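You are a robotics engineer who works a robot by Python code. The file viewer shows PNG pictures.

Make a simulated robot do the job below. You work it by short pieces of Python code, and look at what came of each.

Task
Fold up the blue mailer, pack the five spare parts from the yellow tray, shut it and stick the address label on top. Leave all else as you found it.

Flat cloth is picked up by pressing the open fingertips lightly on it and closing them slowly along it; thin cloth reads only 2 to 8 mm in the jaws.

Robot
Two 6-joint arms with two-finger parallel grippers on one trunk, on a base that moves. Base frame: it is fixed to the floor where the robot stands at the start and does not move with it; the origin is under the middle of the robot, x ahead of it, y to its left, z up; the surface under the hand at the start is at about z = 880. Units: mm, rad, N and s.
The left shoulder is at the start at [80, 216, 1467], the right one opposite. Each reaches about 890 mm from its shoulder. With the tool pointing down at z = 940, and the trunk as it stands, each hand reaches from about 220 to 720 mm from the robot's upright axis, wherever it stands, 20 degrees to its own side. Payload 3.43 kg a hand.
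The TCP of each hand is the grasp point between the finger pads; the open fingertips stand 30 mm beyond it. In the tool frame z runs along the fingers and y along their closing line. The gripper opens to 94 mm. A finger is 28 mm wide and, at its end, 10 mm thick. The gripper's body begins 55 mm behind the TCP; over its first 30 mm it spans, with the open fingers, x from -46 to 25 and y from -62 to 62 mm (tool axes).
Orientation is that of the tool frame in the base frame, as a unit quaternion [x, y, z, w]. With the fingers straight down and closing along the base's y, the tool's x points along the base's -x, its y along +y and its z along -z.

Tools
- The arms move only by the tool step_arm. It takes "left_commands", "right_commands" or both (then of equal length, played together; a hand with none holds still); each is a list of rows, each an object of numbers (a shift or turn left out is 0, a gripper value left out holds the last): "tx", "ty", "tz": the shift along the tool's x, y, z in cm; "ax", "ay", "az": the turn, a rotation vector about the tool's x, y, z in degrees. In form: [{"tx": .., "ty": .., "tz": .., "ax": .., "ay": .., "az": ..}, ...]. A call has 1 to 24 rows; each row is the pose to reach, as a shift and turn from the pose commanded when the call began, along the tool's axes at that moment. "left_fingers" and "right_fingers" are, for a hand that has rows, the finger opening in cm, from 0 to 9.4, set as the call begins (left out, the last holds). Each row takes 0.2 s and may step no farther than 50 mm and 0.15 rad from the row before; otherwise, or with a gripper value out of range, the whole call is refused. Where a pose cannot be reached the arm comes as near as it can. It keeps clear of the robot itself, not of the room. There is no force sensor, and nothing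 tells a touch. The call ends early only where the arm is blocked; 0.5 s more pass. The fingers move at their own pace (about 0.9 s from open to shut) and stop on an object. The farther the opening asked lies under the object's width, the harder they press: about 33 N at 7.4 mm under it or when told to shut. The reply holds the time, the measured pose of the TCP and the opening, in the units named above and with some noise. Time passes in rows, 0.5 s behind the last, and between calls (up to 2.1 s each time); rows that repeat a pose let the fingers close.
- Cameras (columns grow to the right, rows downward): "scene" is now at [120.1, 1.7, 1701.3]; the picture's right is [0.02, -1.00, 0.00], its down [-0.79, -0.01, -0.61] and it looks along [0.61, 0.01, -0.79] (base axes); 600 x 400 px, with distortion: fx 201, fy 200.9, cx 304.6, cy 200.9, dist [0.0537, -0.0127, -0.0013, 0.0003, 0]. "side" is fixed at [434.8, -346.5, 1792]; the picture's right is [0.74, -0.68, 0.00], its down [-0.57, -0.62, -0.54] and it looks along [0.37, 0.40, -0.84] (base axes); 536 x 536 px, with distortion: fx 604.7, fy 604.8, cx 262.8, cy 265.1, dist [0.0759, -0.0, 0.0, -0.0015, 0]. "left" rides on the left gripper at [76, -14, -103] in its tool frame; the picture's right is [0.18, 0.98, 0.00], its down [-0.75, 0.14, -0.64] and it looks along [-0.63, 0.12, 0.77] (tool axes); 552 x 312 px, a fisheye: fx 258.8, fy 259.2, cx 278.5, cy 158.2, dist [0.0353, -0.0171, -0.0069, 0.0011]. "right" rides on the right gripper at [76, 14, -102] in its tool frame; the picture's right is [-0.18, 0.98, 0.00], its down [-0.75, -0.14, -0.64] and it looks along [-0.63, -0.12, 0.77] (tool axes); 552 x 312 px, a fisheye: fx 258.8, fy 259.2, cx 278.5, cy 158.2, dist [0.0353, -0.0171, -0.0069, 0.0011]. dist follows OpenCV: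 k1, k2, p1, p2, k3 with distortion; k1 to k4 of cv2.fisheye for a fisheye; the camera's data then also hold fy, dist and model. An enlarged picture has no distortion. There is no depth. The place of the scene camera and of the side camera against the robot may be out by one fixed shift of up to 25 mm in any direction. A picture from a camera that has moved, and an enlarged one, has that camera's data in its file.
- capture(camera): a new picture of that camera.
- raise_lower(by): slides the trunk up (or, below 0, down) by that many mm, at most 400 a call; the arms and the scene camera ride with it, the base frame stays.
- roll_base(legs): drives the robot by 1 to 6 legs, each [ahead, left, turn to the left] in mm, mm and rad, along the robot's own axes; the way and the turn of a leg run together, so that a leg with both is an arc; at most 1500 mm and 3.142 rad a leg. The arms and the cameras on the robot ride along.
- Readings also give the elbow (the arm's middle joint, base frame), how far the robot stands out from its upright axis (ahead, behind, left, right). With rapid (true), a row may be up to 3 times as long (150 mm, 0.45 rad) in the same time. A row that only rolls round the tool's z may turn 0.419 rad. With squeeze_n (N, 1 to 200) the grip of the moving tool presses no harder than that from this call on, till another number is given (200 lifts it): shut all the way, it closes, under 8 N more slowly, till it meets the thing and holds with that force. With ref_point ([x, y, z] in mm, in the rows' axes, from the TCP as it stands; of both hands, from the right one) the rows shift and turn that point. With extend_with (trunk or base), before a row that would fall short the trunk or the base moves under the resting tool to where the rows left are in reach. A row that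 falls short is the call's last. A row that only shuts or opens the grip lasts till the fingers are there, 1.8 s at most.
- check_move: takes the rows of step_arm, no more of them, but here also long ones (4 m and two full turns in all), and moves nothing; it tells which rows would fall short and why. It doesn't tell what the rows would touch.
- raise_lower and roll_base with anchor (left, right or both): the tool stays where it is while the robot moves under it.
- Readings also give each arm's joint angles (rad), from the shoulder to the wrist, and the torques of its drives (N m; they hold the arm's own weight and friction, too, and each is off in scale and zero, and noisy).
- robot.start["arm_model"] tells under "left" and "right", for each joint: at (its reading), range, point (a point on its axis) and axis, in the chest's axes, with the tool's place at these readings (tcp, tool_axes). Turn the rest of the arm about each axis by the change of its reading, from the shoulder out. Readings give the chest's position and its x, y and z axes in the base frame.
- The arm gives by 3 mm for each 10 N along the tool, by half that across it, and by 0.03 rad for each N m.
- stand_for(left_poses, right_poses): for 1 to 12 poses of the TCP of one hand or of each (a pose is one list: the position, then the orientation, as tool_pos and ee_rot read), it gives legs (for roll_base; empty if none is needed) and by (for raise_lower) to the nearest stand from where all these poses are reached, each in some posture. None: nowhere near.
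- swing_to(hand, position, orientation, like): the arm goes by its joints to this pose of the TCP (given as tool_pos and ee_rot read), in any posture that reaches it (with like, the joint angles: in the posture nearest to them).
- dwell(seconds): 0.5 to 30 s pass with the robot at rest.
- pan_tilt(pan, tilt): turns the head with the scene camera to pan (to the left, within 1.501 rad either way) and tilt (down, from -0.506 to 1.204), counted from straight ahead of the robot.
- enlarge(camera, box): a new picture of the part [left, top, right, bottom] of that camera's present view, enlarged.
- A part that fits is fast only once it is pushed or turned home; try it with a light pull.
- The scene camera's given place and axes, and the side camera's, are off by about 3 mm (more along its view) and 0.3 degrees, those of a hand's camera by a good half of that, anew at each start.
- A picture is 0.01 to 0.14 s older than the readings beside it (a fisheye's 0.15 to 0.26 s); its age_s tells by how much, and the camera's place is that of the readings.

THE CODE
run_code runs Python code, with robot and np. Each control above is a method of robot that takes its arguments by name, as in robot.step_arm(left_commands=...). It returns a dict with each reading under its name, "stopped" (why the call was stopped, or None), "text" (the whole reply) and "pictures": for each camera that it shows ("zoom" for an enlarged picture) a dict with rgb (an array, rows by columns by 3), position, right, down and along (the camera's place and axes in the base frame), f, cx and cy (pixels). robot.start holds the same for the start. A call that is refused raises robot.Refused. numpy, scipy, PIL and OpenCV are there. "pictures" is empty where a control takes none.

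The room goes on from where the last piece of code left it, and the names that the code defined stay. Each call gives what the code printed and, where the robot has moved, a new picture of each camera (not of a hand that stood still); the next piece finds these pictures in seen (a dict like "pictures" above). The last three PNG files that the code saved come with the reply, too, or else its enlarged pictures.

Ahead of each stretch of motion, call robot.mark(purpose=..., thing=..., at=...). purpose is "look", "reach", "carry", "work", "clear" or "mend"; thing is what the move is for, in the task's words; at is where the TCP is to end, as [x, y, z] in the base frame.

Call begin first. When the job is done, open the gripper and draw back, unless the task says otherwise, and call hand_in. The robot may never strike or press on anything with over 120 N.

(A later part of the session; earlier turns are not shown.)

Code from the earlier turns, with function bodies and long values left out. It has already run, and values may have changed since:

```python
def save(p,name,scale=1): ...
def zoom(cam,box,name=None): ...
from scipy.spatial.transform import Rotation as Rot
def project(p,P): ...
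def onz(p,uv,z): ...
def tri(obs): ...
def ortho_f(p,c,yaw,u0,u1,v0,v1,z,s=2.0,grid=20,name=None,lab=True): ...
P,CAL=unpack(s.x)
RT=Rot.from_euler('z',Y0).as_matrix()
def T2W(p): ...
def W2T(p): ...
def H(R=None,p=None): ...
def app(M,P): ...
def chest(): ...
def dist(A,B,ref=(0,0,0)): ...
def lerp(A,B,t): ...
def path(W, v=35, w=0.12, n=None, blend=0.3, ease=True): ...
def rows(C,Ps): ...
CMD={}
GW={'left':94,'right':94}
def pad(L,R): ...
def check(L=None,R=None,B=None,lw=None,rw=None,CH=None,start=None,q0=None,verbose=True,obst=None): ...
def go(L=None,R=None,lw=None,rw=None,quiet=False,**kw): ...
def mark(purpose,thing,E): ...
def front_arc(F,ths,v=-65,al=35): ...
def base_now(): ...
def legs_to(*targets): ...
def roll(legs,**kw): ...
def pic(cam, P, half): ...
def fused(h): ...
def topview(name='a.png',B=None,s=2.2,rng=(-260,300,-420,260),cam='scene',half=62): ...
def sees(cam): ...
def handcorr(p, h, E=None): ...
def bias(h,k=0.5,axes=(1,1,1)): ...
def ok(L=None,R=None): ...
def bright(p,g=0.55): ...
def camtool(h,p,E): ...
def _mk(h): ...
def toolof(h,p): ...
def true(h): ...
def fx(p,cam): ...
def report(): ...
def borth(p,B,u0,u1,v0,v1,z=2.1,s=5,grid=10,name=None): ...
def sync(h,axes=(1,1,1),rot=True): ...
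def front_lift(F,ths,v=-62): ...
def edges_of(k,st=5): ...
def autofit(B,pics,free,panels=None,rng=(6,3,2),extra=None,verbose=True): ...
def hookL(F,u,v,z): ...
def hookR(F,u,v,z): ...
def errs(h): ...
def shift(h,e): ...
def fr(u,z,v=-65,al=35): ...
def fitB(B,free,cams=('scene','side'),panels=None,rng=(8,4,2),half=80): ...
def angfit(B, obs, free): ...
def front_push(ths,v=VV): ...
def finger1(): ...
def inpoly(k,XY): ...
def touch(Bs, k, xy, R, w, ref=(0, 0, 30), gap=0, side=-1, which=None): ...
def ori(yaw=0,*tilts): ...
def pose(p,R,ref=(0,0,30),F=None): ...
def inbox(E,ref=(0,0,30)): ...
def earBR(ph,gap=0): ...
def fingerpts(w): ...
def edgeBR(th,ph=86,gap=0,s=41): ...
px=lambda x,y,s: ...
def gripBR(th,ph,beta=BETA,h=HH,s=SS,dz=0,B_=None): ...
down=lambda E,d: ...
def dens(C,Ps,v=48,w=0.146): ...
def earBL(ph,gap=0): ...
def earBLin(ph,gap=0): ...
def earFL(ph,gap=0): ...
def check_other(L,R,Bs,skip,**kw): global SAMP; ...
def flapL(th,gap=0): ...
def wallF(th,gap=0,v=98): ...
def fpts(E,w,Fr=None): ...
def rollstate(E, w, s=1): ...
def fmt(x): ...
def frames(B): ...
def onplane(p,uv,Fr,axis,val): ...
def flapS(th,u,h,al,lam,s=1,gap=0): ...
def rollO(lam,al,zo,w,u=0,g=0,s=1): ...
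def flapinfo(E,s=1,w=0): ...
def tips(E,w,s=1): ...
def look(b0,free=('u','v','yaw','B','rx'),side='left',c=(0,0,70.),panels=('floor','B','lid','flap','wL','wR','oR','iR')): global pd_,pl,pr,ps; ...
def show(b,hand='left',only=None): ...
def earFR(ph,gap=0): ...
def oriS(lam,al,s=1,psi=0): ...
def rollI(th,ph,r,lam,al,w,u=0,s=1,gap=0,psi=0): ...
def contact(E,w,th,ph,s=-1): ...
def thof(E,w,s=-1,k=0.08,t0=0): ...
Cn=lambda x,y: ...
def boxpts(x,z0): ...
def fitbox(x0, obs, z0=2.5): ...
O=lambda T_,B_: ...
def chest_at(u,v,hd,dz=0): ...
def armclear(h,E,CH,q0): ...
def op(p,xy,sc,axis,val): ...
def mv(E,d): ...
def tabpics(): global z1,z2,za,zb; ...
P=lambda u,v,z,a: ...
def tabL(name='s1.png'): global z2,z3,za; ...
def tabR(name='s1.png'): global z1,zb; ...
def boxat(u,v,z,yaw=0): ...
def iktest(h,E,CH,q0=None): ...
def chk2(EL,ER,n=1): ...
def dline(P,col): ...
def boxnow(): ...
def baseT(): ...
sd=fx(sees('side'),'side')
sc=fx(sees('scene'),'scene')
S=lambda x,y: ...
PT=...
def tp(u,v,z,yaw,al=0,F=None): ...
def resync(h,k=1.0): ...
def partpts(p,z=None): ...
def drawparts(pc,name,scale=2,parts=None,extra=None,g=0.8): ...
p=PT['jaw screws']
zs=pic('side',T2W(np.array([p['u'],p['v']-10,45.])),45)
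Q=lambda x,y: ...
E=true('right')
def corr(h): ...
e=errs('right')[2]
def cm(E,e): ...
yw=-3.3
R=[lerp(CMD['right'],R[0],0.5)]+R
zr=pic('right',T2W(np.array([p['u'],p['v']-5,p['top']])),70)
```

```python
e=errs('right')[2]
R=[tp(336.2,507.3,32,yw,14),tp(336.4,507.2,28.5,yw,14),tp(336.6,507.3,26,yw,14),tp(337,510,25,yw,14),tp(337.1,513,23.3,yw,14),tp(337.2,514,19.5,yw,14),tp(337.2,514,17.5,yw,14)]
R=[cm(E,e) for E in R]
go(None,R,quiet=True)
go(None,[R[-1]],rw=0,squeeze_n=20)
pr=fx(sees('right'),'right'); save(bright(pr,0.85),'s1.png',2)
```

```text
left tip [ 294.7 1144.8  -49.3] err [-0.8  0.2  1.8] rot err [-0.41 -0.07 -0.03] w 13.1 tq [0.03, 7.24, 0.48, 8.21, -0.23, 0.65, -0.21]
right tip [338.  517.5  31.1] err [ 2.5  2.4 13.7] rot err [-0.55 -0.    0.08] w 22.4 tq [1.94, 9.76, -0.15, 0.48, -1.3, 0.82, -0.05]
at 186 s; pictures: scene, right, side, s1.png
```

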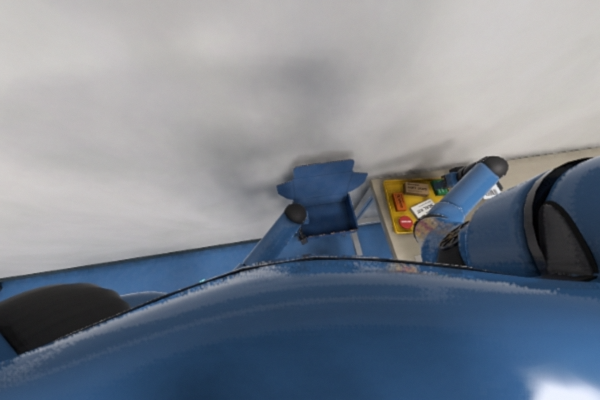

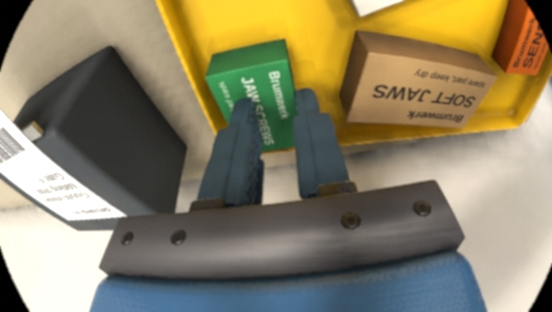

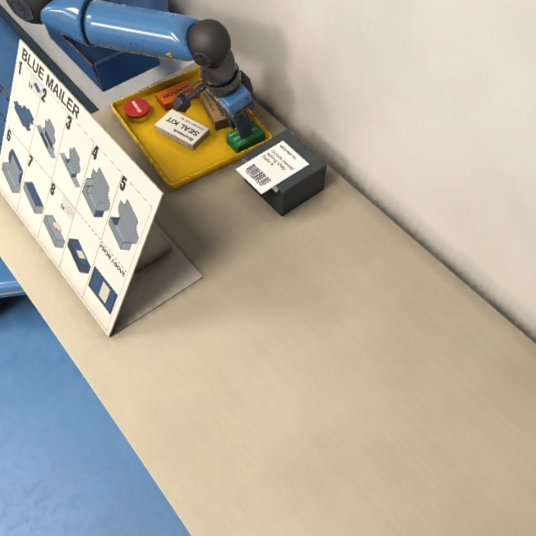

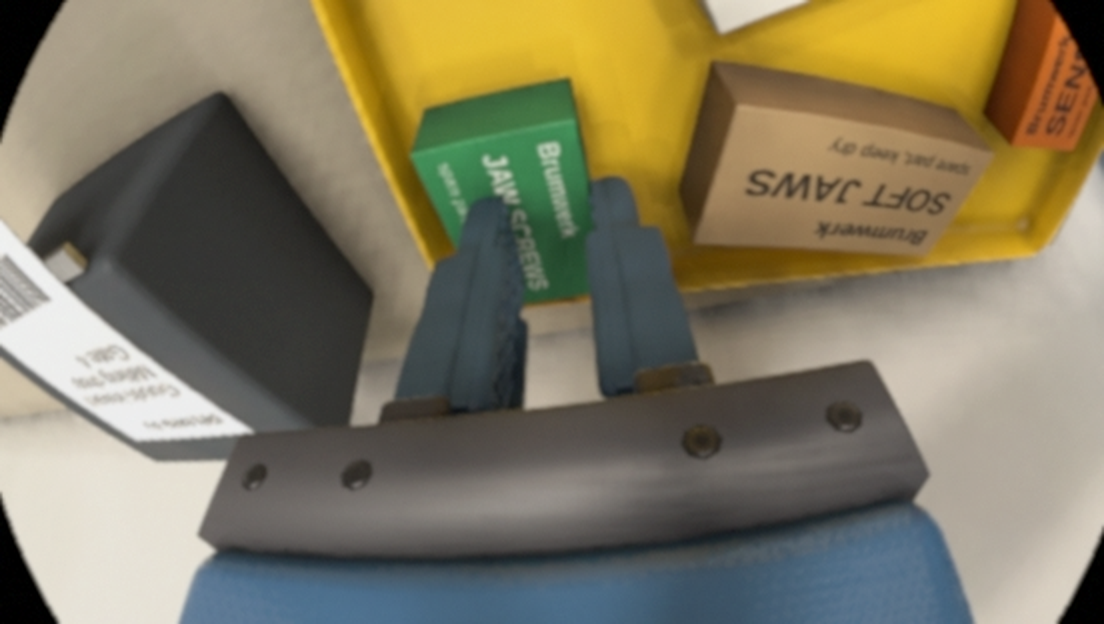

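```python
e=np.array([1.7,-1.0,0.3])
C=CMD['right']
R=[cm(E,e) for E in [tp(337.2,514,27,yw,14),tp(337.2,514,35,yw,14),tp(337,512,38,yw,14),tp(336.8,508,38,yw,14),tp(336.6,504,37,yw,14),tp(336.6,503.5,33,yw,14),tp(336.6,503.5,30,yw,14),tp(336.6,503.5,28.3,yw,14)]]
mark('mend','jaw screws',R[-1])
go(None,R,rw=50)
zr=pic('right',T2W(np.array([p['u'],p['v']-5,p['top']])),70); save(bright(zr,0.9),'s1.png',1.5)
zs=pic('side',T2W(np.array([p['u'],p['v']-10,35.])),30); save(bright(zs,0.8),'s2.png',1.5)
```

```text
left tip [ 296.9 1144.2  -49.9] err [ 1.4 -0.4  1.2] rot err [-0.2   0.02 -0.03] w 13.1 tq [-0.17, 6.86, 1.0, 7.39, -0.15, 0.74, -0.18]
right tip [335.4 504.1  31.2] err [ 0.5 -0.4  3.2] rot err [-0.07 -0.03  0.12] w 50.5 tq [-0.06, 17.78, -0.02, 5.38, -0.2, 0.32, -0.05]
Traceback (most recent call last):
  File "code155", line 8, in <module>
    zs=pic('side',T2W(np.array([p['u'],p['v']-10,35.])),30); save(bright(zs,0.8),'s2.png',1.5)
  File "code16", line 5, in pic
    base=fx(robot.capture(camera=cam)['pictures'][cam],cam)
  File "code24", line 11, in fx
    if cam in('scene','side'): return corr(p,*CAL[cam])
                                      ~~~~^^^^^^^^^^^^^
TypeError: corr() takes 1 positional argument but 3 were given
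at 188 s; pictures: scene, right, side, s1.png
```

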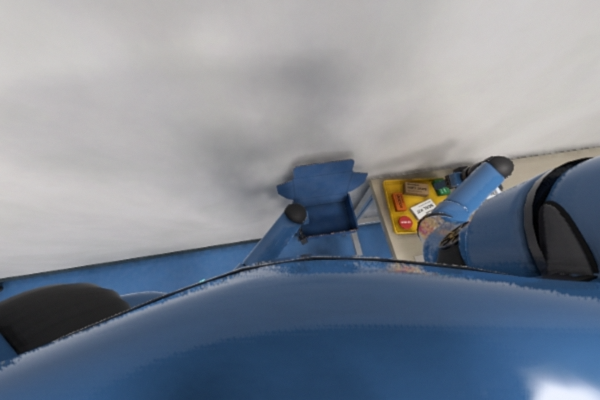

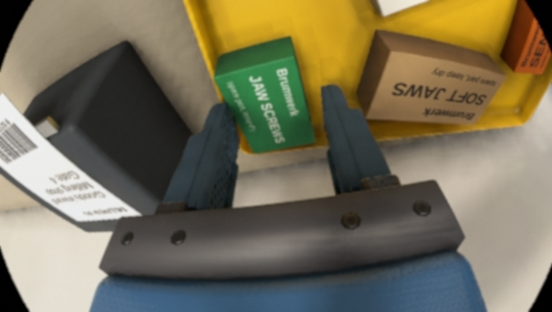

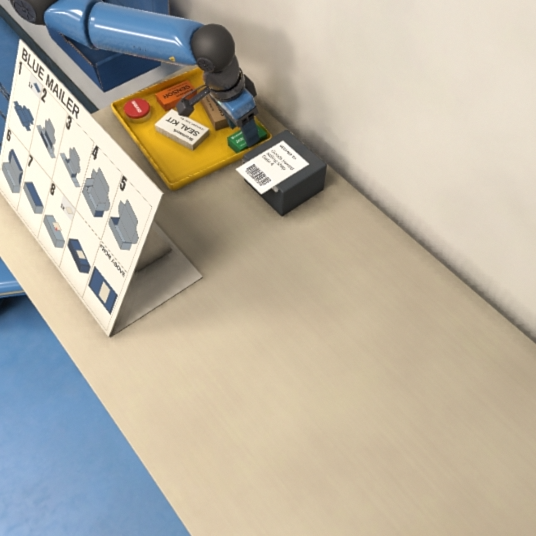

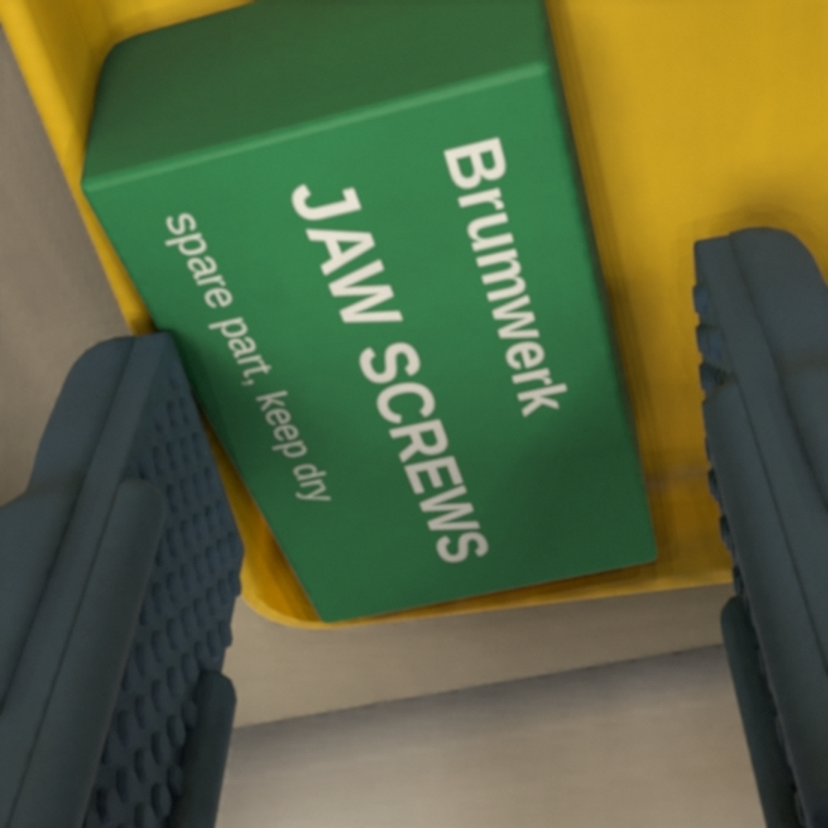

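```python
import inspect
for cam,ref in (('side',sd),('scene',sc)):
    r=sees(cam)
    A=np.array([r['right'],r['down'],r['along']]).T; Bm=np.array([ref['right'],ref['down'],ref['along']]).T
    print(cam,'dpos',np.array(ref['position'])-np.array(r['position']),'cal',CAL[cam][0])
    print(' world rot',Rot.from_matrix(Bm@A.T).as_rotvec().round(5).tolist(),' cam rot',Rot.from_matrix(A.T@Bm).as_rotvec().round(5).tolist(),CAL[cam][1].round(5).tolist())
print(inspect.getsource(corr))
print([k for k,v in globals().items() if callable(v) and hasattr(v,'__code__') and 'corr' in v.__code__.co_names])
```

```text
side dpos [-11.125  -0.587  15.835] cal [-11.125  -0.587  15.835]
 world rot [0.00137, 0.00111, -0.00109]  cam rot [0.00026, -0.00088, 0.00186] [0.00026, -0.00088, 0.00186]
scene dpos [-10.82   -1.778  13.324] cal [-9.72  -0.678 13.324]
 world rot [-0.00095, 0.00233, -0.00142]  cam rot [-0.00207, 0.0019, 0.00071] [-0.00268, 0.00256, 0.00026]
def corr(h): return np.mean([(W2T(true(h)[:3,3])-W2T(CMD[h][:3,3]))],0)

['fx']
at 188 s; pictures: none, as the robot has not moved
```

```python
def corr(p,dp,rv):
    q=dict(p); A=np.array([p['right'],p['down'],p['along']]).T@Rot.from_rotvec(rv).as_matrix()
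    q['position']=np.array(p['position'])+dp; q['right'],q['down'],q['along']=A.T; return q
print(errs('right'), W2T(CMD['right'][:3,3]), GW)
print(PT)
hp=fx(sees('right'),'right'); drawparts(hp,'a.png',2)
z1=pic('side',T2W(np.array([300,580,20.])),110); save(z1,'b.png')
z2=pic('scene',T2W(np.array([300,560,20.])),45); save(z2,'c.png')
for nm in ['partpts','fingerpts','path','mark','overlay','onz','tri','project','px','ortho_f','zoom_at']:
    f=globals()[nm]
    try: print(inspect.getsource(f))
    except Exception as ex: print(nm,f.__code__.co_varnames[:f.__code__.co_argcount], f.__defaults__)
```

```text
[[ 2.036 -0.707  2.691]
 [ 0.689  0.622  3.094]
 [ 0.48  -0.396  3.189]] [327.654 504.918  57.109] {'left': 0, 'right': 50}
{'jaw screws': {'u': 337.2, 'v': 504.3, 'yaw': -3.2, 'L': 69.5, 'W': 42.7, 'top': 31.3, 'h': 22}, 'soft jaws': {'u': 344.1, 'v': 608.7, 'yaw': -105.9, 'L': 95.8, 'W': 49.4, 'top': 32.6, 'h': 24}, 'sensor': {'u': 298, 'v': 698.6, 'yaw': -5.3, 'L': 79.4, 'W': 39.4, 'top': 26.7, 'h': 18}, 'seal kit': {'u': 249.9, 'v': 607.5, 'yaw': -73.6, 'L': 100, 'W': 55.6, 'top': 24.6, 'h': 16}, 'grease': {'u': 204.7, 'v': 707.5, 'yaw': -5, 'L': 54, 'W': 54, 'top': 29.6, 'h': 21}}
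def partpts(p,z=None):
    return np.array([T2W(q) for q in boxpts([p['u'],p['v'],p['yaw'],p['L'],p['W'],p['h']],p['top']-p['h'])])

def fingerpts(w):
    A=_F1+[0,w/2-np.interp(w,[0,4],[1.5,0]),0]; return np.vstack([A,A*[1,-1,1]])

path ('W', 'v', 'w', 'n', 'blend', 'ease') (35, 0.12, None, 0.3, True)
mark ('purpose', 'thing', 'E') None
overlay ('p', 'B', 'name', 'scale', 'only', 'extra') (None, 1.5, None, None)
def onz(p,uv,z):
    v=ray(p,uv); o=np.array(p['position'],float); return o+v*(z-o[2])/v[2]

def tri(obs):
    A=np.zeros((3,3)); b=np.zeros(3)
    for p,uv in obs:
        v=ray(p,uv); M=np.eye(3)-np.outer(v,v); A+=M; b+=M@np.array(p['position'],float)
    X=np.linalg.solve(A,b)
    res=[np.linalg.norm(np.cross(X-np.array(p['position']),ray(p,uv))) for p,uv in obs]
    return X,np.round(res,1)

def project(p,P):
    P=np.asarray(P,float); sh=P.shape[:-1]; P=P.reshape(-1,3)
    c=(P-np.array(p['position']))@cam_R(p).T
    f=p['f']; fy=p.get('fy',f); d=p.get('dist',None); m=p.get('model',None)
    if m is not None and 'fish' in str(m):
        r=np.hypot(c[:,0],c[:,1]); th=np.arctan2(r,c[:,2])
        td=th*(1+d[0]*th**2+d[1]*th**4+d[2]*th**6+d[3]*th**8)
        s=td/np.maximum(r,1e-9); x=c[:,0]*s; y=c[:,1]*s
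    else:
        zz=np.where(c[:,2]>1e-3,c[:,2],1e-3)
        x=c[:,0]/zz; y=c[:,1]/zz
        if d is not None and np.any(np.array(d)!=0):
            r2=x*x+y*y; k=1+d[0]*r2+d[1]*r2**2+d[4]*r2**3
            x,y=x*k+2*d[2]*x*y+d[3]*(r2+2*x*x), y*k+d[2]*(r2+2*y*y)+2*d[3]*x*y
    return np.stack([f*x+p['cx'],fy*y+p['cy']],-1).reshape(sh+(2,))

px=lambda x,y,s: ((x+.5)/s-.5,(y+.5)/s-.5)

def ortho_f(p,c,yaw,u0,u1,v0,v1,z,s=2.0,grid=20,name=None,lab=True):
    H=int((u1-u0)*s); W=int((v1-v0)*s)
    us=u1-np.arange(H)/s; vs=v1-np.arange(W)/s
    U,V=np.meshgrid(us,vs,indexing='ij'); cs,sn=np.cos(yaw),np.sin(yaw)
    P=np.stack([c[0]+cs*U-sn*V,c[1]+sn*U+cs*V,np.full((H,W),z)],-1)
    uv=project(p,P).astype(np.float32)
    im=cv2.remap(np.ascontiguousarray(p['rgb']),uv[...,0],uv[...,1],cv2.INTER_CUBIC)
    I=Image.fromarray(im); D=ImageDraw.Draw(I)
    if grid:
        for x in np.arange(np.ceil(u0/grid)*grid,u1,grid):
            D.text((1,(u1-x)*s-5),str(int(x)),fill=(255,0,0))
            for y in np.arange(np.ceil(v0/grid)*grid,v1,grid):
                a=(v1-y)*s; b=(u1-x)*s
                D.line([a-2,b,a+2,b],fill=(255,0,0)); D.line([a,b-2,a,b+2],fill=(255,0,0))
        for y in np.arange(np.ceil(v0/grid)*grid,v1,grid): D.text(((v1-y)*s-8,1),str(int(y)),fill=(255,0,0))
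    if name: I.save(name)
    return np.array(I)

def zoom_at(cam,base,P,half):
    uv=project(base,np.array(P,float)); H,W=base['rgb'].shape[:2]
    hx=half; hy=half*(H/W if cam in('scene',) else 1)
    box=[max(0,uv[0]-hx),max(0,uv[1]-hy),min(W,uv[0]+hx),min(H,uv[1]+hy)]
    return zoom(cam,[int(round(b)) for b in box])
at 188 s; pictures: a.png, b.png, c.png
```

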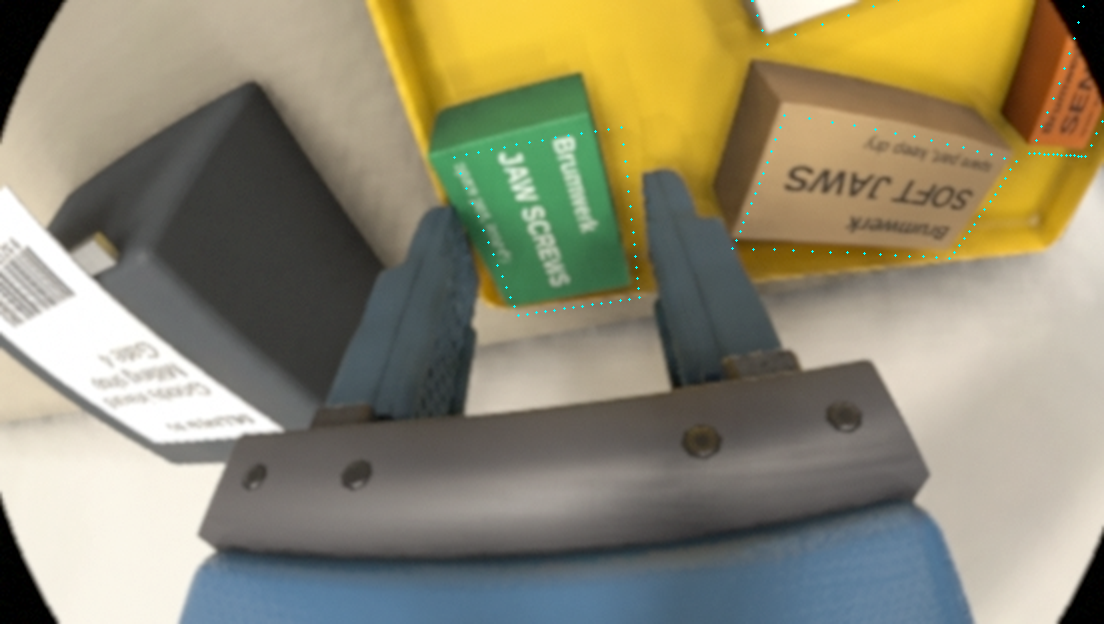

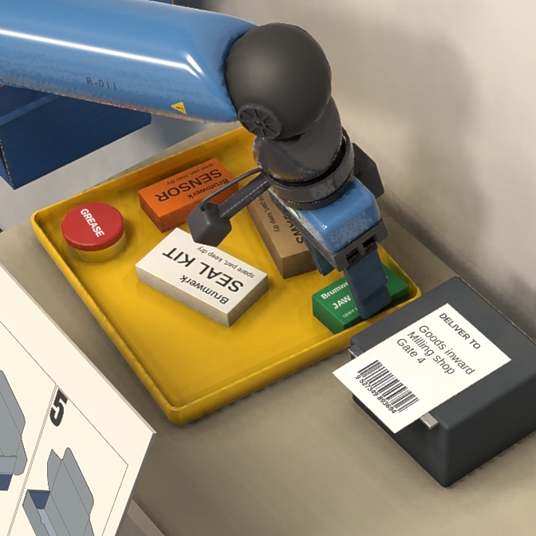

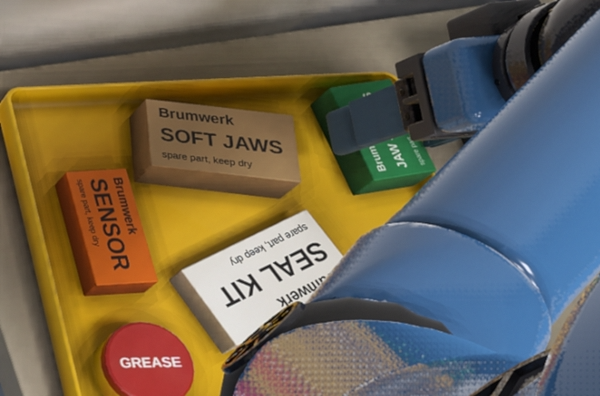

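```python
hz=fx(zoom('right',[150,0,450,170]),'right'); print(hz['rgb'].shape)
save(hz,'a.png')
Tc=T2W(np.array([0,0,0.])); yawT=np.arctan2(RT[1,0],RT[0,0]); print(Tc,yawT)
ortho_f(hp,Tc,yawT,280,390,455,590,Tc[2]+27.7,s=7,grid=10,name='b.png')
ortho_f(hp,Tc,yawT,280,390,455,590,Tc[2]+23,s=7,grid=10,name='c.png')
Ft=app(true('right'),fingerpts(50)) ; FT=np.array([W2T(q) for q in Ft]); print(FT[FT[:,2]<40].round(1))
```

```text
(552, 552, 3)
[ 632.777 -139.312  880.8  ] -0.07412048106739184
[[350.4 529.9  34.6]
 [349.3 535.4  34.2]
 [347.7 530.   33.9]
 [348.  535.4  33.9]
 [345.  530.2  33.2]
 [345.3 535.6  33.2]
 [342.3 530.3  32.5]
 [342.6 535.7  32.5]
 [339.6 530.5  31.8]
 [339.9 535.9  31.8]
 [336.9 530.6  31.2]
 [337.2 536.   31.2]
 [334.2 530.8  30.5]
 [334.5 536.2  30.5]
 [331.4 530.9  29.8]
 [331.7 536.3  29.8]
 [328.7 531.1  29.1]
 [329.  536.5  29.1]
 [326.  531.2  28.4]
 [326.3 536.6  28.4]
 [323.3 531.4  27.8]
 [325.1 536.7  28.1]
 [323.4 532.7  27.8]
 [350.5 531.2  34.6]
 [323.5 534.1  27.8]
 [350.6 532.6  34.6]
 [323.5 535.4  27.8]
 [350.7 533.9  34.6]
 [350.6 532.3  34.6]
 [347.9 532.4  33.9]
 [345.1 532.6  33.2]
 [342.4 532.7  32.5]
 [339.7 532.9  31.8]
 [337.  533.   31.2]
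 [334.3 533.2  30.5]
 [331.6 533.3  29.8]
 [328.9 533.5  29.1]
 [326.2 533.6  28.4]
 [323.4 533.8  27.8]
 [350.  529.7  36.5]
 [349.  538.1  36.1]
 [347.2 529.9  35.8]
 [347.7 538.2  35.8]
 [344.5 530.   35.1]
 [345.  538.4  35.1]
 [341.8 530.2  34.5]
 [342.3 538.5  34.5]
 [339.1 530.3  33.8]
 [339.6 538.7  33.8]
 [336.4 530.5  33.1]
 [336.8 538.8  33.1]
 [333.7 530.6  32.4]
 [334.1 539.   32.4]
 [330.9 530.8  31.7]
 [331.4 539.1  31.7]
 [328.2 530.9  31.1]
 [328.7 539.3  31.1]
 [325.5 531.1  30.4]
 [326.  539.4  30.4]
 [322.8 531.2  29.7]
 [324.7 539.5  30.1]
 [322.9 533.3  29.7]
 [350.1 531.8  36.5]
 [323.  535.4  29.7]
 [350.2 533.9  36.5]
 [323.1 537.5  29.7]
 [350.3 536.   36.5]
 [349.5 529.5  38.4]
 [348.5 539.2  38.1]
 [346.8 529.7  37.8]
 [347.3 539.3  37.8]
 [344.  529.8  37.1]
 [344.6 539.4  37.1]
 [341.3 530.   36.4]
 [341.8 539.6  36.4]
 [338.6 530.1  35.7]
 [339.1 539.7  35.7]
 [335.9 530.3  35. ]
 [336.4 539.9  35. ]
 [333.2 530.4  34.4]
 [333.7 540.   34.4]
 [330.4 530.6  33.7]
 [331.  540.2  33.7]
 [327.7 530.7  33. ]
 [328.3 540.3  33. ]
 [325.  530.9  32.3]
 [325.5 540.5  32.3]
 [322.3 531.   31.6]
 [324.3 540.5  32. ]
 [322.4 533.4  31.6]
 [349.6 531.9  38.4]
 [322.6 535.8  31.6]
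 [349.7 534.3  38.4]
 [322.7 538.2  31.6]
 [349.9 536.7  38.4]
 [346.3 529.5  39.7]
 [346.8 539.8  39.7]
 [343.5 529.6  39. ]
 [344.1 540.   39. ]
 [340.8 529.8  38.3]
 [341.4 540.1  38.3]
 [338.1 529.9  37.7]
 [338.7 540.3  37.7]
 [335.4 530.1  37. ]
 [336.  540.4  37. ]
 [332.7 530.2  36.3]
 [333.2 540.6  36.3]
 [329.9 530.4  35.6]
 [330.5 540.7  35.6]
 [327.2 530.5  34.9]
 [327.8 540.9  34.9]
 [324.5 530.7  34.3]
 [325.1 541.   34.2]
 [321.8 530.8  33.6]
 [323.8 541.1  33.9]
 [321.9 533.4  33.6]
 [322.1 536.   33.6]
 [322.2 538.6  33.6]
 [337.6 529.8  39.6]
 [338.2 540.4  39.6]
 [334.9 529.9  38.9]
 [335.5 540.6  38.9]
 [332.2 530.1  38.2]
 [332.8 540.7  38.2]
 [329.4 530.2  37.6]
 [330.  540.9  37.6]
 [326.7 530.4  36.9]
 [327.3 541.   36.9]
 [324.  530.5  36.2]
 [324.6 541.2  36.2]
 [321.3 530.7  35.5]
 [323.3 541.2  35.9]
 [321.4 533.3  35.5]
 [321.6 536.   35.5]
 [321.7 538.7  35.5]
 [328.9 530.   39.5]
 [329.6 541.   39.5]
 [326.2 530.2  38.8]
 [326.8 541.2  38.8]
 [323.5 530.3  38.1]
 [324.1 541.3  38.1]
 [320.8 530.5  37.5]
 [322.8 541.4  37.8]
 [320.9 533.2  37.5]
 [321.1 536.   37.4]
 [321.2 538.7  37.4]
 [320.3 530.3  39.4]
 [322.3 541.5  39.7]
 [320.4 533.1  39.4]
 [320.6 536.   39.4]
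 [320.7 538.8  39.4]
 [347.5 476.8  34.6]
 [345.7 471.5  34.3]
 [344.8 476.9  33.9]
 [344.5 471.5  33.9]
 [342.1 477.1  33.3]
 [341.8 471.7  33.3]
 [339.3 477.2  32.6]
 [339.  471.8  32.6]
 [336.6 477.4  31.9]
 [336.3 472.   31.9]
 [333.9 477.5  31.2]
 [333.6 472.1  31.2]
 [331.2 477.7  30.5]
 [330.9 472.3  30.6]
 [328.5 477.8  29.9]
 [328.2 472.4  29.9]
 [325.8 478.   29.2]
 [325.5 472.6  29.2]
 [323.1 478.1  28.5]
 [322.8 472.7  28.5]
 [320.4 478.3  27.8]
 [321.5 472.8  28.2]
 [320.3 476.9  27.8]
 [347.4 475.4  34.6]
 [320.2 475.6  27.8]
 [347.3 474.1  34.6]
 [320.1 474.2  27.8]
 [347.3 472.7  34.6]
 [347.3 474.4  34.6]
 [344.6 474.5  33.9]
 [341.9 474.7  33.3]
 [339.2 474.8  32.6]
 [336.5 475.   31.9]
 [333.8 475.1  31.2]
 [331.1 475.3  30.5]
 [328.4 475.4  29.9]
 [325.6 475.6  29.2]
 [322.9 475.7  28.5]
 [320.2 475.9  27.8]
 [347.  477.   36.6]
 [345.1 468.7  36.2]
 [344.3 477.2  35.9]
 [343.8 468.8  35.9]
 [341.6 477.3  35.2]
 [341.1 469.   35.2]
 [338.9 477.5  34.5]
 [338.4 469.1  34.5]
 [336.2 477.6  33.8]
 [335.7 469.3  33.9]
 [333.4 477.8  33.2]
 [333.  469.4  33.2]
 [330.7 477.9  32.5]
 [330.3 469.6  32.5]
 [328.  478.1  31.8]
 [327.6 469.7  31.8]
 [325.3 478.2  31.1]
 [324.8 469.9  31.1]
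 [322.6 478.4  30.4]
 [322.1 470.   30.5]
 [319.9 478.5  29.8]
 [320.9 470.1  30.1]
 [319.8 476.4  29.8]
 [346.9 474.9  36.6]
 [319.6 474.3  29.8]
 [346.8 472.8  36.6]
 [319.5 472.3  29.8]
 [346.7 470.8  36.6]
 [346.6 477.3  38.5]
 [344.6 467.8  38.2]
 [343.8 477.4  37.8]
 [343.3 467.8  37.8]
 [341.1 477.6  37.1]
 [340.6 468.   37.2]
 [338.4 477.7  36.5]
 [337.9 468.1  36.5]
 [335.7 477.9  35.8]
 [335.2 468.3  35.8]
 [333.  478.   35.1]
 [332.4 468.4  35.1]
 [330.3 478.2  34.4]
 [329.7 468.6  34.4]
 [327.5 478.3  33.7]
 [327.  468.7  33.8]
 [324.8 478.5  33.1]
 [324.3 468.9  33.1]
 [322.1 478.6  32.4]
 [321.6 469.   32.4]
 [319.4 478.8  31.7]
 [320.3 469.1  32.1]
 [319.3 476.4  31.7]
 [346.4 474.9  38.5]
 [319.1 474.   31.7]
 [346.3 472.5  38.5]
 [319.  471.6  31.7]
 [346.2 470.1  38.5]
 [343.4 477.7  39.8]
 [342.8 467.3  39.8]
 [340.7 477.8  39.1]
 [340.1 467.5  39.1]
 [337.9 478.   38.4]
 [337.4 467.6  38.4]
 [335.2 478.1  37.7]
 [334.6 467.8  37.7]
 [332.5 478.3  37. ]
 [331.9 467.9  37.1]
 [329.8 478.4  36.4]
 [329.2 468.1  36.4]
 [327.1 478.6  35.7]
 [326.5 468.2  35.7]
 [324.3 478.7  35. ]
 [323.8 468.4  35. ]
 [321.6 478.9  34.3]
 [321.  468.5  34.3]
 [318.9 479.   33.6]
 [319.8 468.6  34. ]
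 [318.8 476.4  33.6]
 [318.6 473.8  33.6]
 [318.5 471.3  33.6]
 [334.8 478.3  39.7]
 [334.2 467.7  39.7]
 [332.  478.5  39. ]
 [331.4 467.8  39. ]
 [329.3 478.6  38.3]
 [328.7 468.   38.3]
 [326.6 478.8  37.6]
 [326.  468.1  37.6]
 [323.9 478.9  36.9]
 [323.3 468.3  37. ]
 [321.1 479.1  36.3]
 [320.5 468.4  36.3]
 [318.4 479.2  35.6]
 [319.3 468.5  36. ]
 [318.3 476.6  35.6]
 [318.1 473.9  35.6]
 [318.  471.3  35.6]
 [326.1 479.   39.6]
 [325.5 468.   39.6]
 [323.4 479.2  38.9]
 [322.8 468.2  38.9]
 [320.7 479.3  38.2]
 [320.  468.3  38.2]
 [317.9 479.5  37.5]
 [318.8 468.4  37.9]
 [317.8 476.7  37.5]
 [317.6 474.   37.5]
 [317.5 471.2  37.5]
 [317.4 479.7  39.4]
 [318.3 468.3  39.8]
 [317.3 476.9  39.5]
 [317.1 474.1  39.5]
 [317.  471.2  39.5]]
at 188 s; pictures: a.png, b.png, c.png
```

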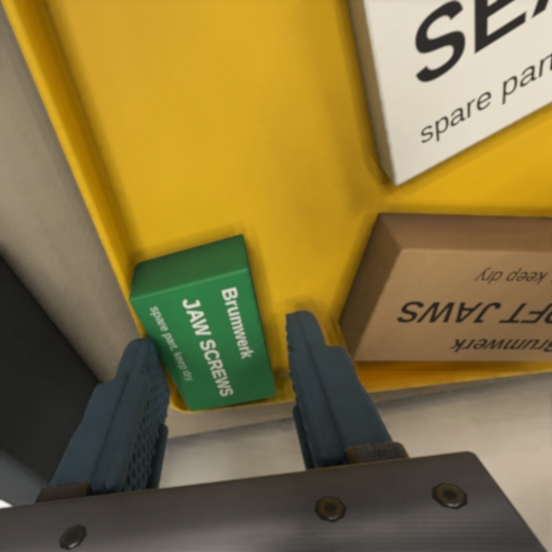

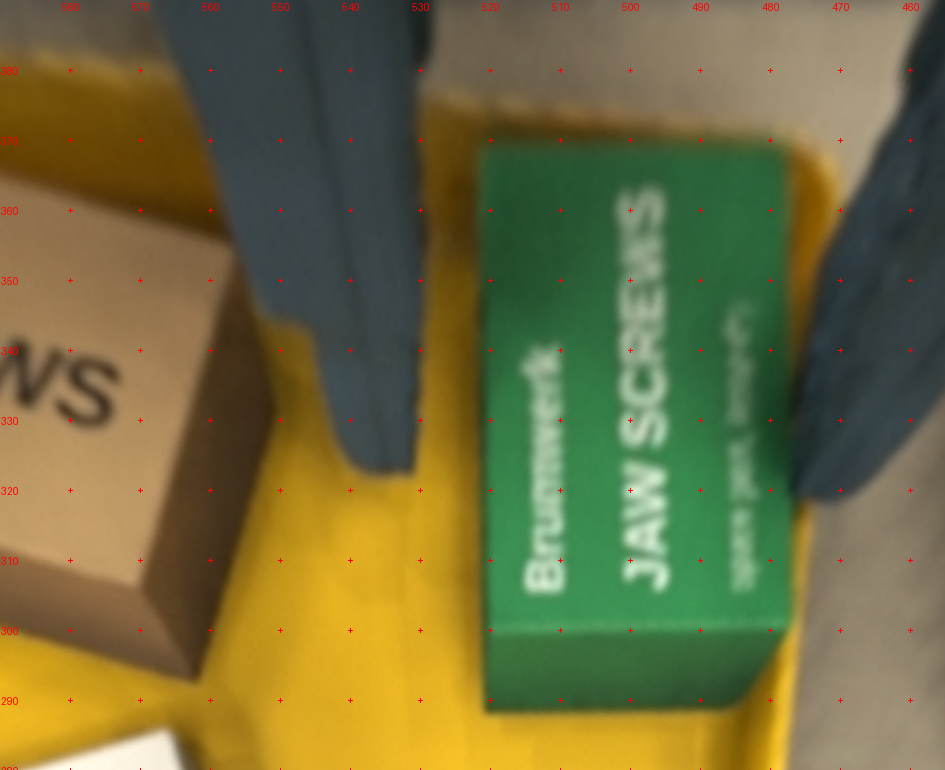

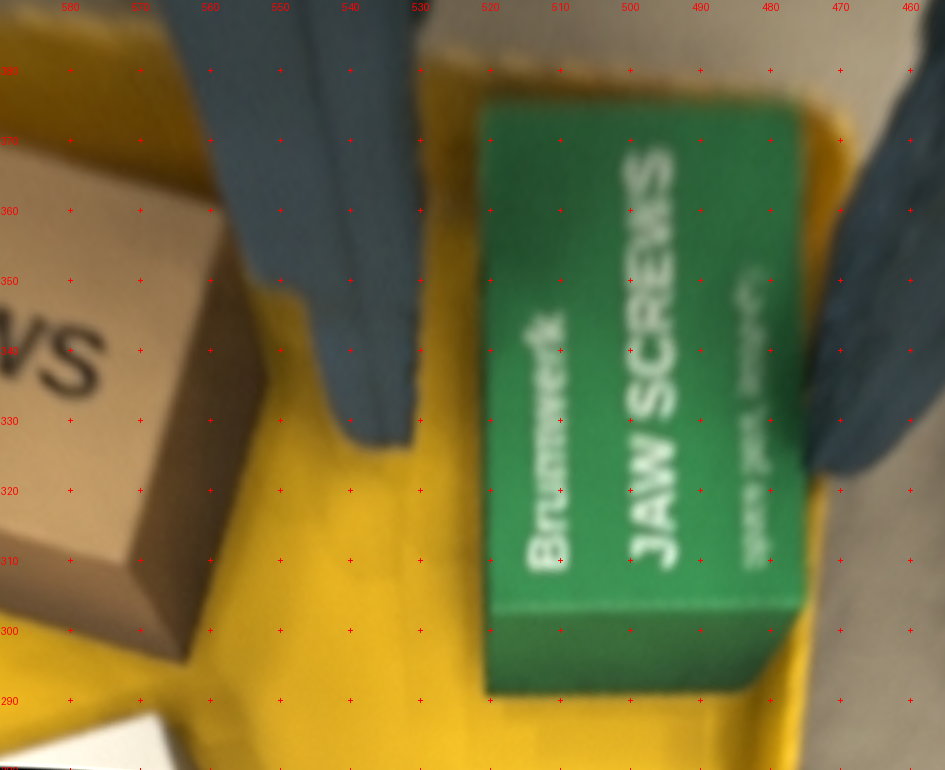

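```python
e0=np.array([0.8,-0.3,0.0])
E1=cm(tp(336,504,34.5,-3.3,14),e0); E2=cm(tp(338,499,34,-3.3,14),e0); E3=cm(tp(338,499,29.3,-3.3,14),e0)
print(W2T(CMD['right'][:3,3]),[W2T(E[:3,3]).round(1) for E in (E1,E2,E3)])
mark('mend','jaw screws',E3)
Pth=path([CMD['right'],E1,E2,E3],v=6,blend=0.3); print(len(Pth))
go(None,Pth)
print(errs('right'))
hp=fx(sees('right'),'right')
ortho_f(hp,Tc,yawT,280,390,455,590,Tc[2]+27.7,s=7,grid=10,name='b.png')
FT=np.array([W2T(q) for q in app(true('right'),fingerpts(50))]); print(FT[np.argsort(FT[:,2])[:8]].round(1))
```

```text
[327.654 504.918  57.109] [array([328. , 504.7,  63.6]), array([330. , 499.7,  63.1]), array([330. , 499.7,  58.4])]
4
left tip [ 297.  1143.8  -50.1] err [ 1.5 -0.9  1. ] rot err [-0.18  0.03 -0.04] w 13.1 tq [0.28, 7.11, 0.61, 8.13, -0.14, 0.66, -0.16]
right tip [337.6 499.2  29.7] err [ 0.4 -0.1  0.4] rot err [-0.09 -0.15  0.02] w 50.6 tq [-0.33, 18.42, 0.0, 6.89, 0.02, 0.03, -0.04]
[[-0.559  0.36   0.191]
 [ 0.923 -1.216 -0.029]
 [ 0.365 -0.05   0.398]]
[[325.8 530.6  26.3]
 [325.8 529.2  26.3]
 [325.7 528.9  26.3]
 [325.7 527.9  26.3]
 [325.6 526.5  26.3]
 [322.6 473.4  26.3]
 [322.5 472.1  26.3]
 [322.4 471.   26.3]]
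at 189 s; pictures: scene, right, side, b.png
```

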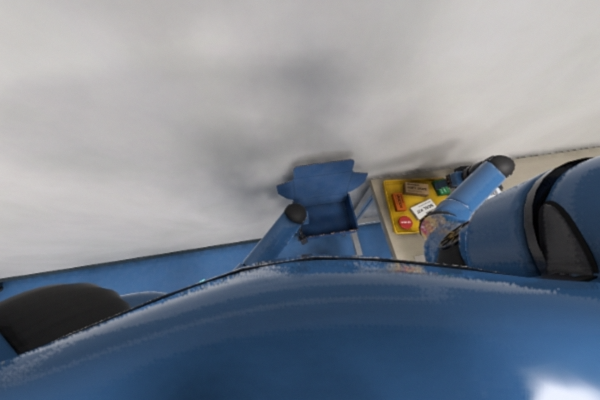

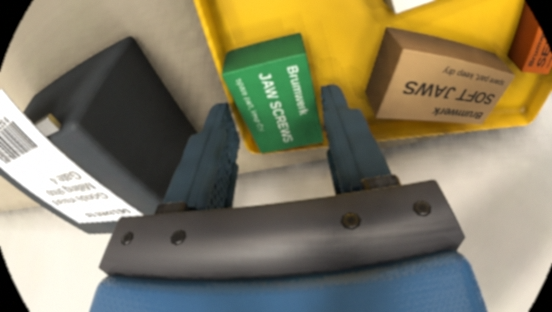

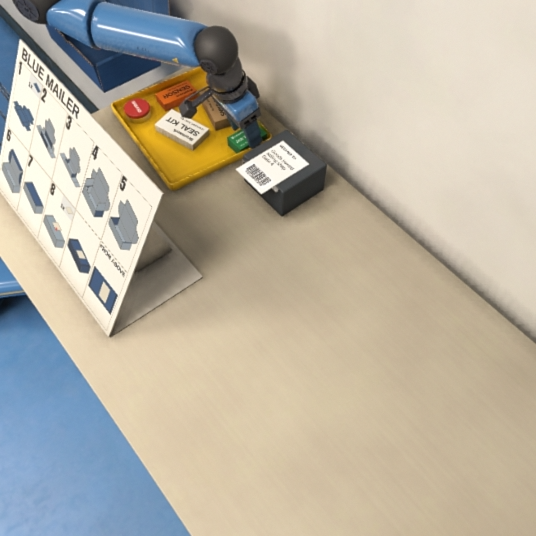

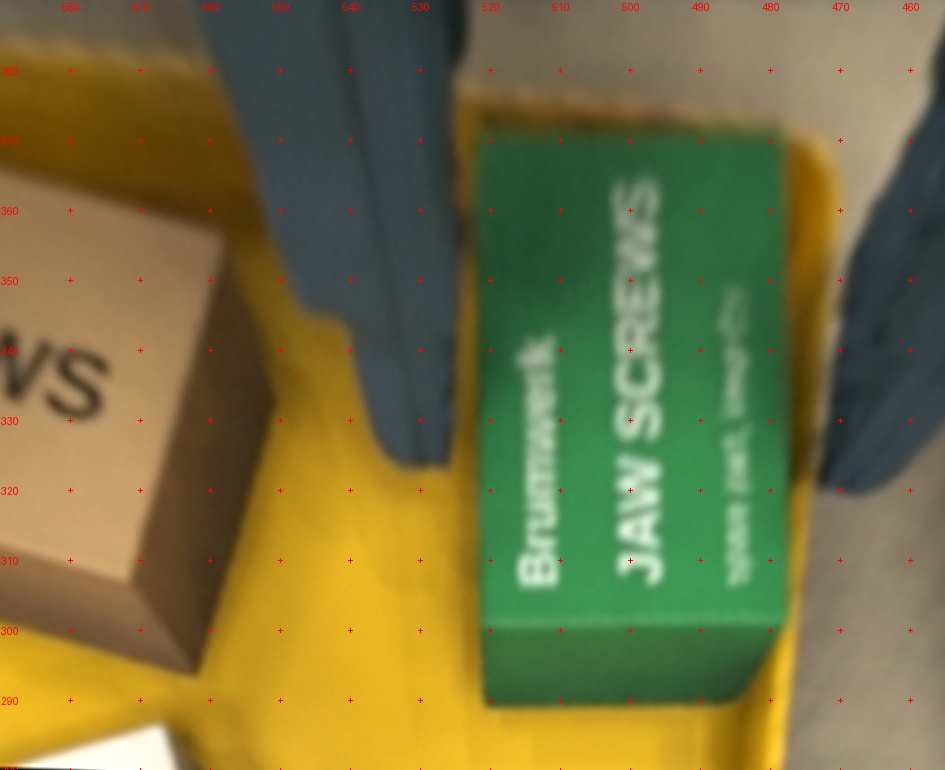

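```python
e0=np.array([1.0,-0.5,0.2])
E1=cm(tp(338,500.5,27.8,-3.3,14),e0); E2=cm(tp(338.5,517,27.6,-3.3,14),e0)
mark('mend','jaw screws',E2)
Pth=[E1]+path([E1,E2],v=5); print(len(Pth))
go(None,Pth)
print(errs('right'))
hp=fx(sees('right'),'right')
ortho_f(hp,Tc,yawT,280,390,455,590,Tc[2]+27.7,s=7,grid=10,name='b.png')
FT=np.array([W2T(q) for q in app(true('right'),fingerpts(50))]); print(FT[np.argsort(FT[:,2])[:8]].round(1))
```

```text
6
left tip [ 296.5 1142.8  -50.2] err [ 1.  -1.8  0.9] rot err [-0.23 -0.03  0.01] w 13.1 tq [0.54, 6.84, 0.64, 7.82, -0.13, 0.58, -0.24]
right tip [339.5 516.2  27.7] err [ 2.  -1.3  0.3] rot err [-0.12 -0.1   0.04] w 50.6 tq [-0.69, 18.21, -0.17, 6.04, 0.17, 0.06, -0.02]
[[ 1.787 -0.798  0.591]
 [ 1.331 -0.826 -1.307]
 [ 1.95  -1.267  0.324]]
[[327.7 547.5  24.3]
 [327.6 546.2  24.3]
 [327.6 545.9  24.3]
 [327.5 544.8  24.3]
 [327.5 543.5  24.3]
 [324.4 490.4  24.4]
 [324.4 489.   24.4]
 [324.3 488.   24.4]]
at 191 s; pictures: scene, right, side, b.png
```

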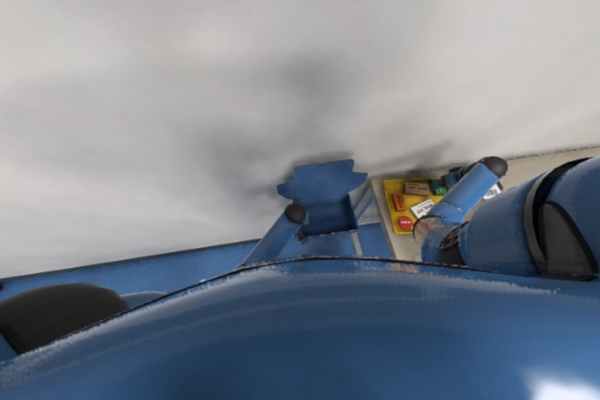

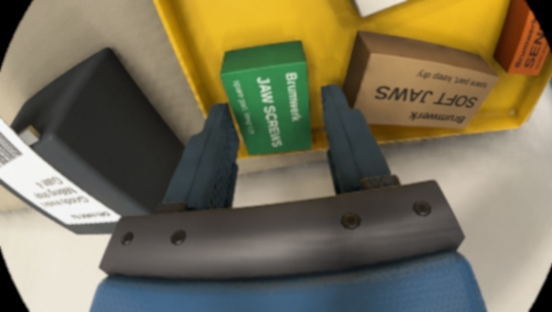

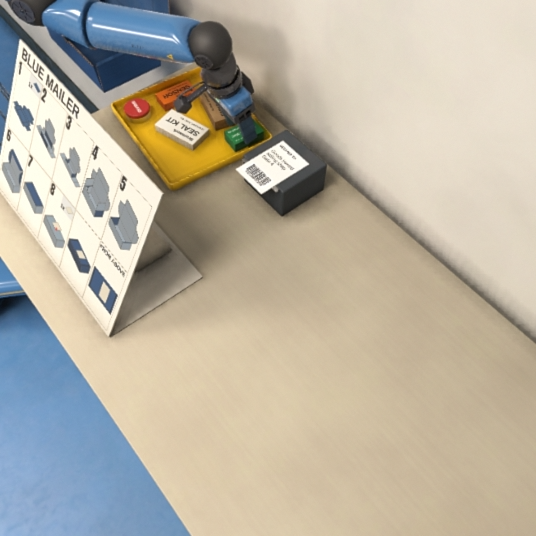

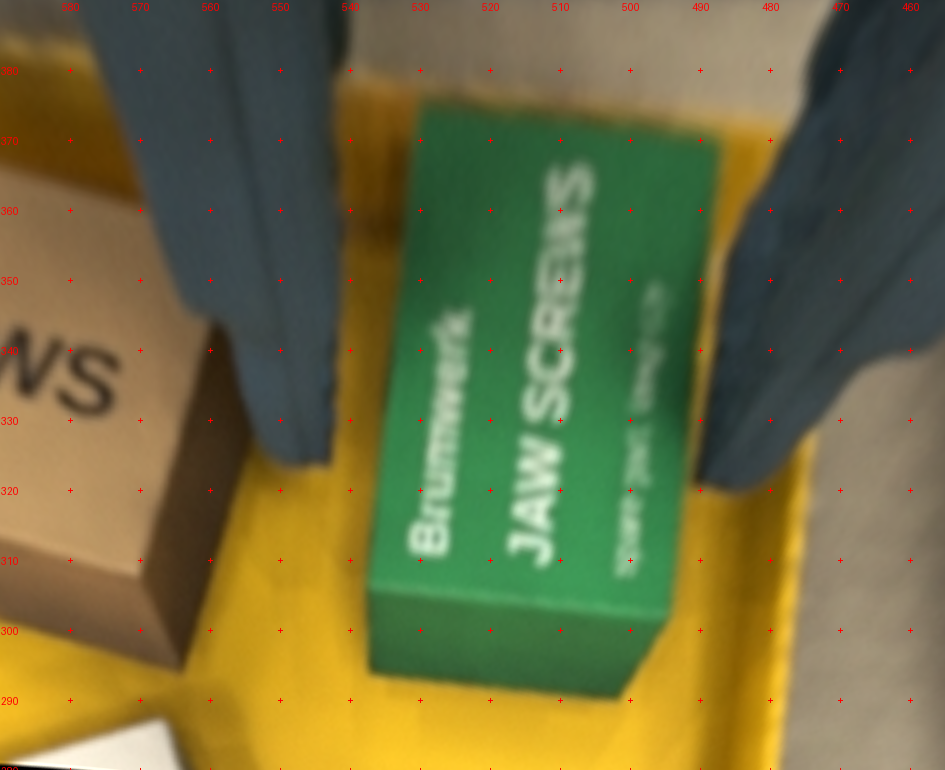

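```python
e0=np.array([1.5,-0.9,0.2])
E1=cm(tp(339,514.6,27.6,-6.3,14),e0); E2=cm(tp(339,514.4,18.5,-6.3,14),e0)
mark('reach','jaw screws',E2)
Pth=[E1]+path([E1,E2],v=5); print(len(Pth))
go(None,Pth)
print(errs('right'))
hp=fx(sees('right'),'right')
ortho_f(hp,Tc,yawT,280,390,455,590,Tc[2]+27.7,s=7,grid=10,name='b.png')
```

```text
4
left tip [ 296.5 1142.9  -50.2] err [ 1.  -1.7  0.9] rot err [-0.24 -0.03  0.02] w 13.1 tq [0.63, 6.59, 1.3, 7.97, -0.18, 0.68, -0.22]
right tip [338.8 516.1  19.1] err [1.3 0.8 0.8] rot err [-0.12 -0.1  -0.04] w 50.2 tq [-0.44, 18.16, 0.36, 5.79, 0.05, 0.14, -0.08]
[[ 1.497 -0.901 -0.409]
 [ 1.406 -0.503 -0.482]
 [ 1.231  0.86   0.83 ]]
at 192 s; pictures: scene, right, side, b.png
```

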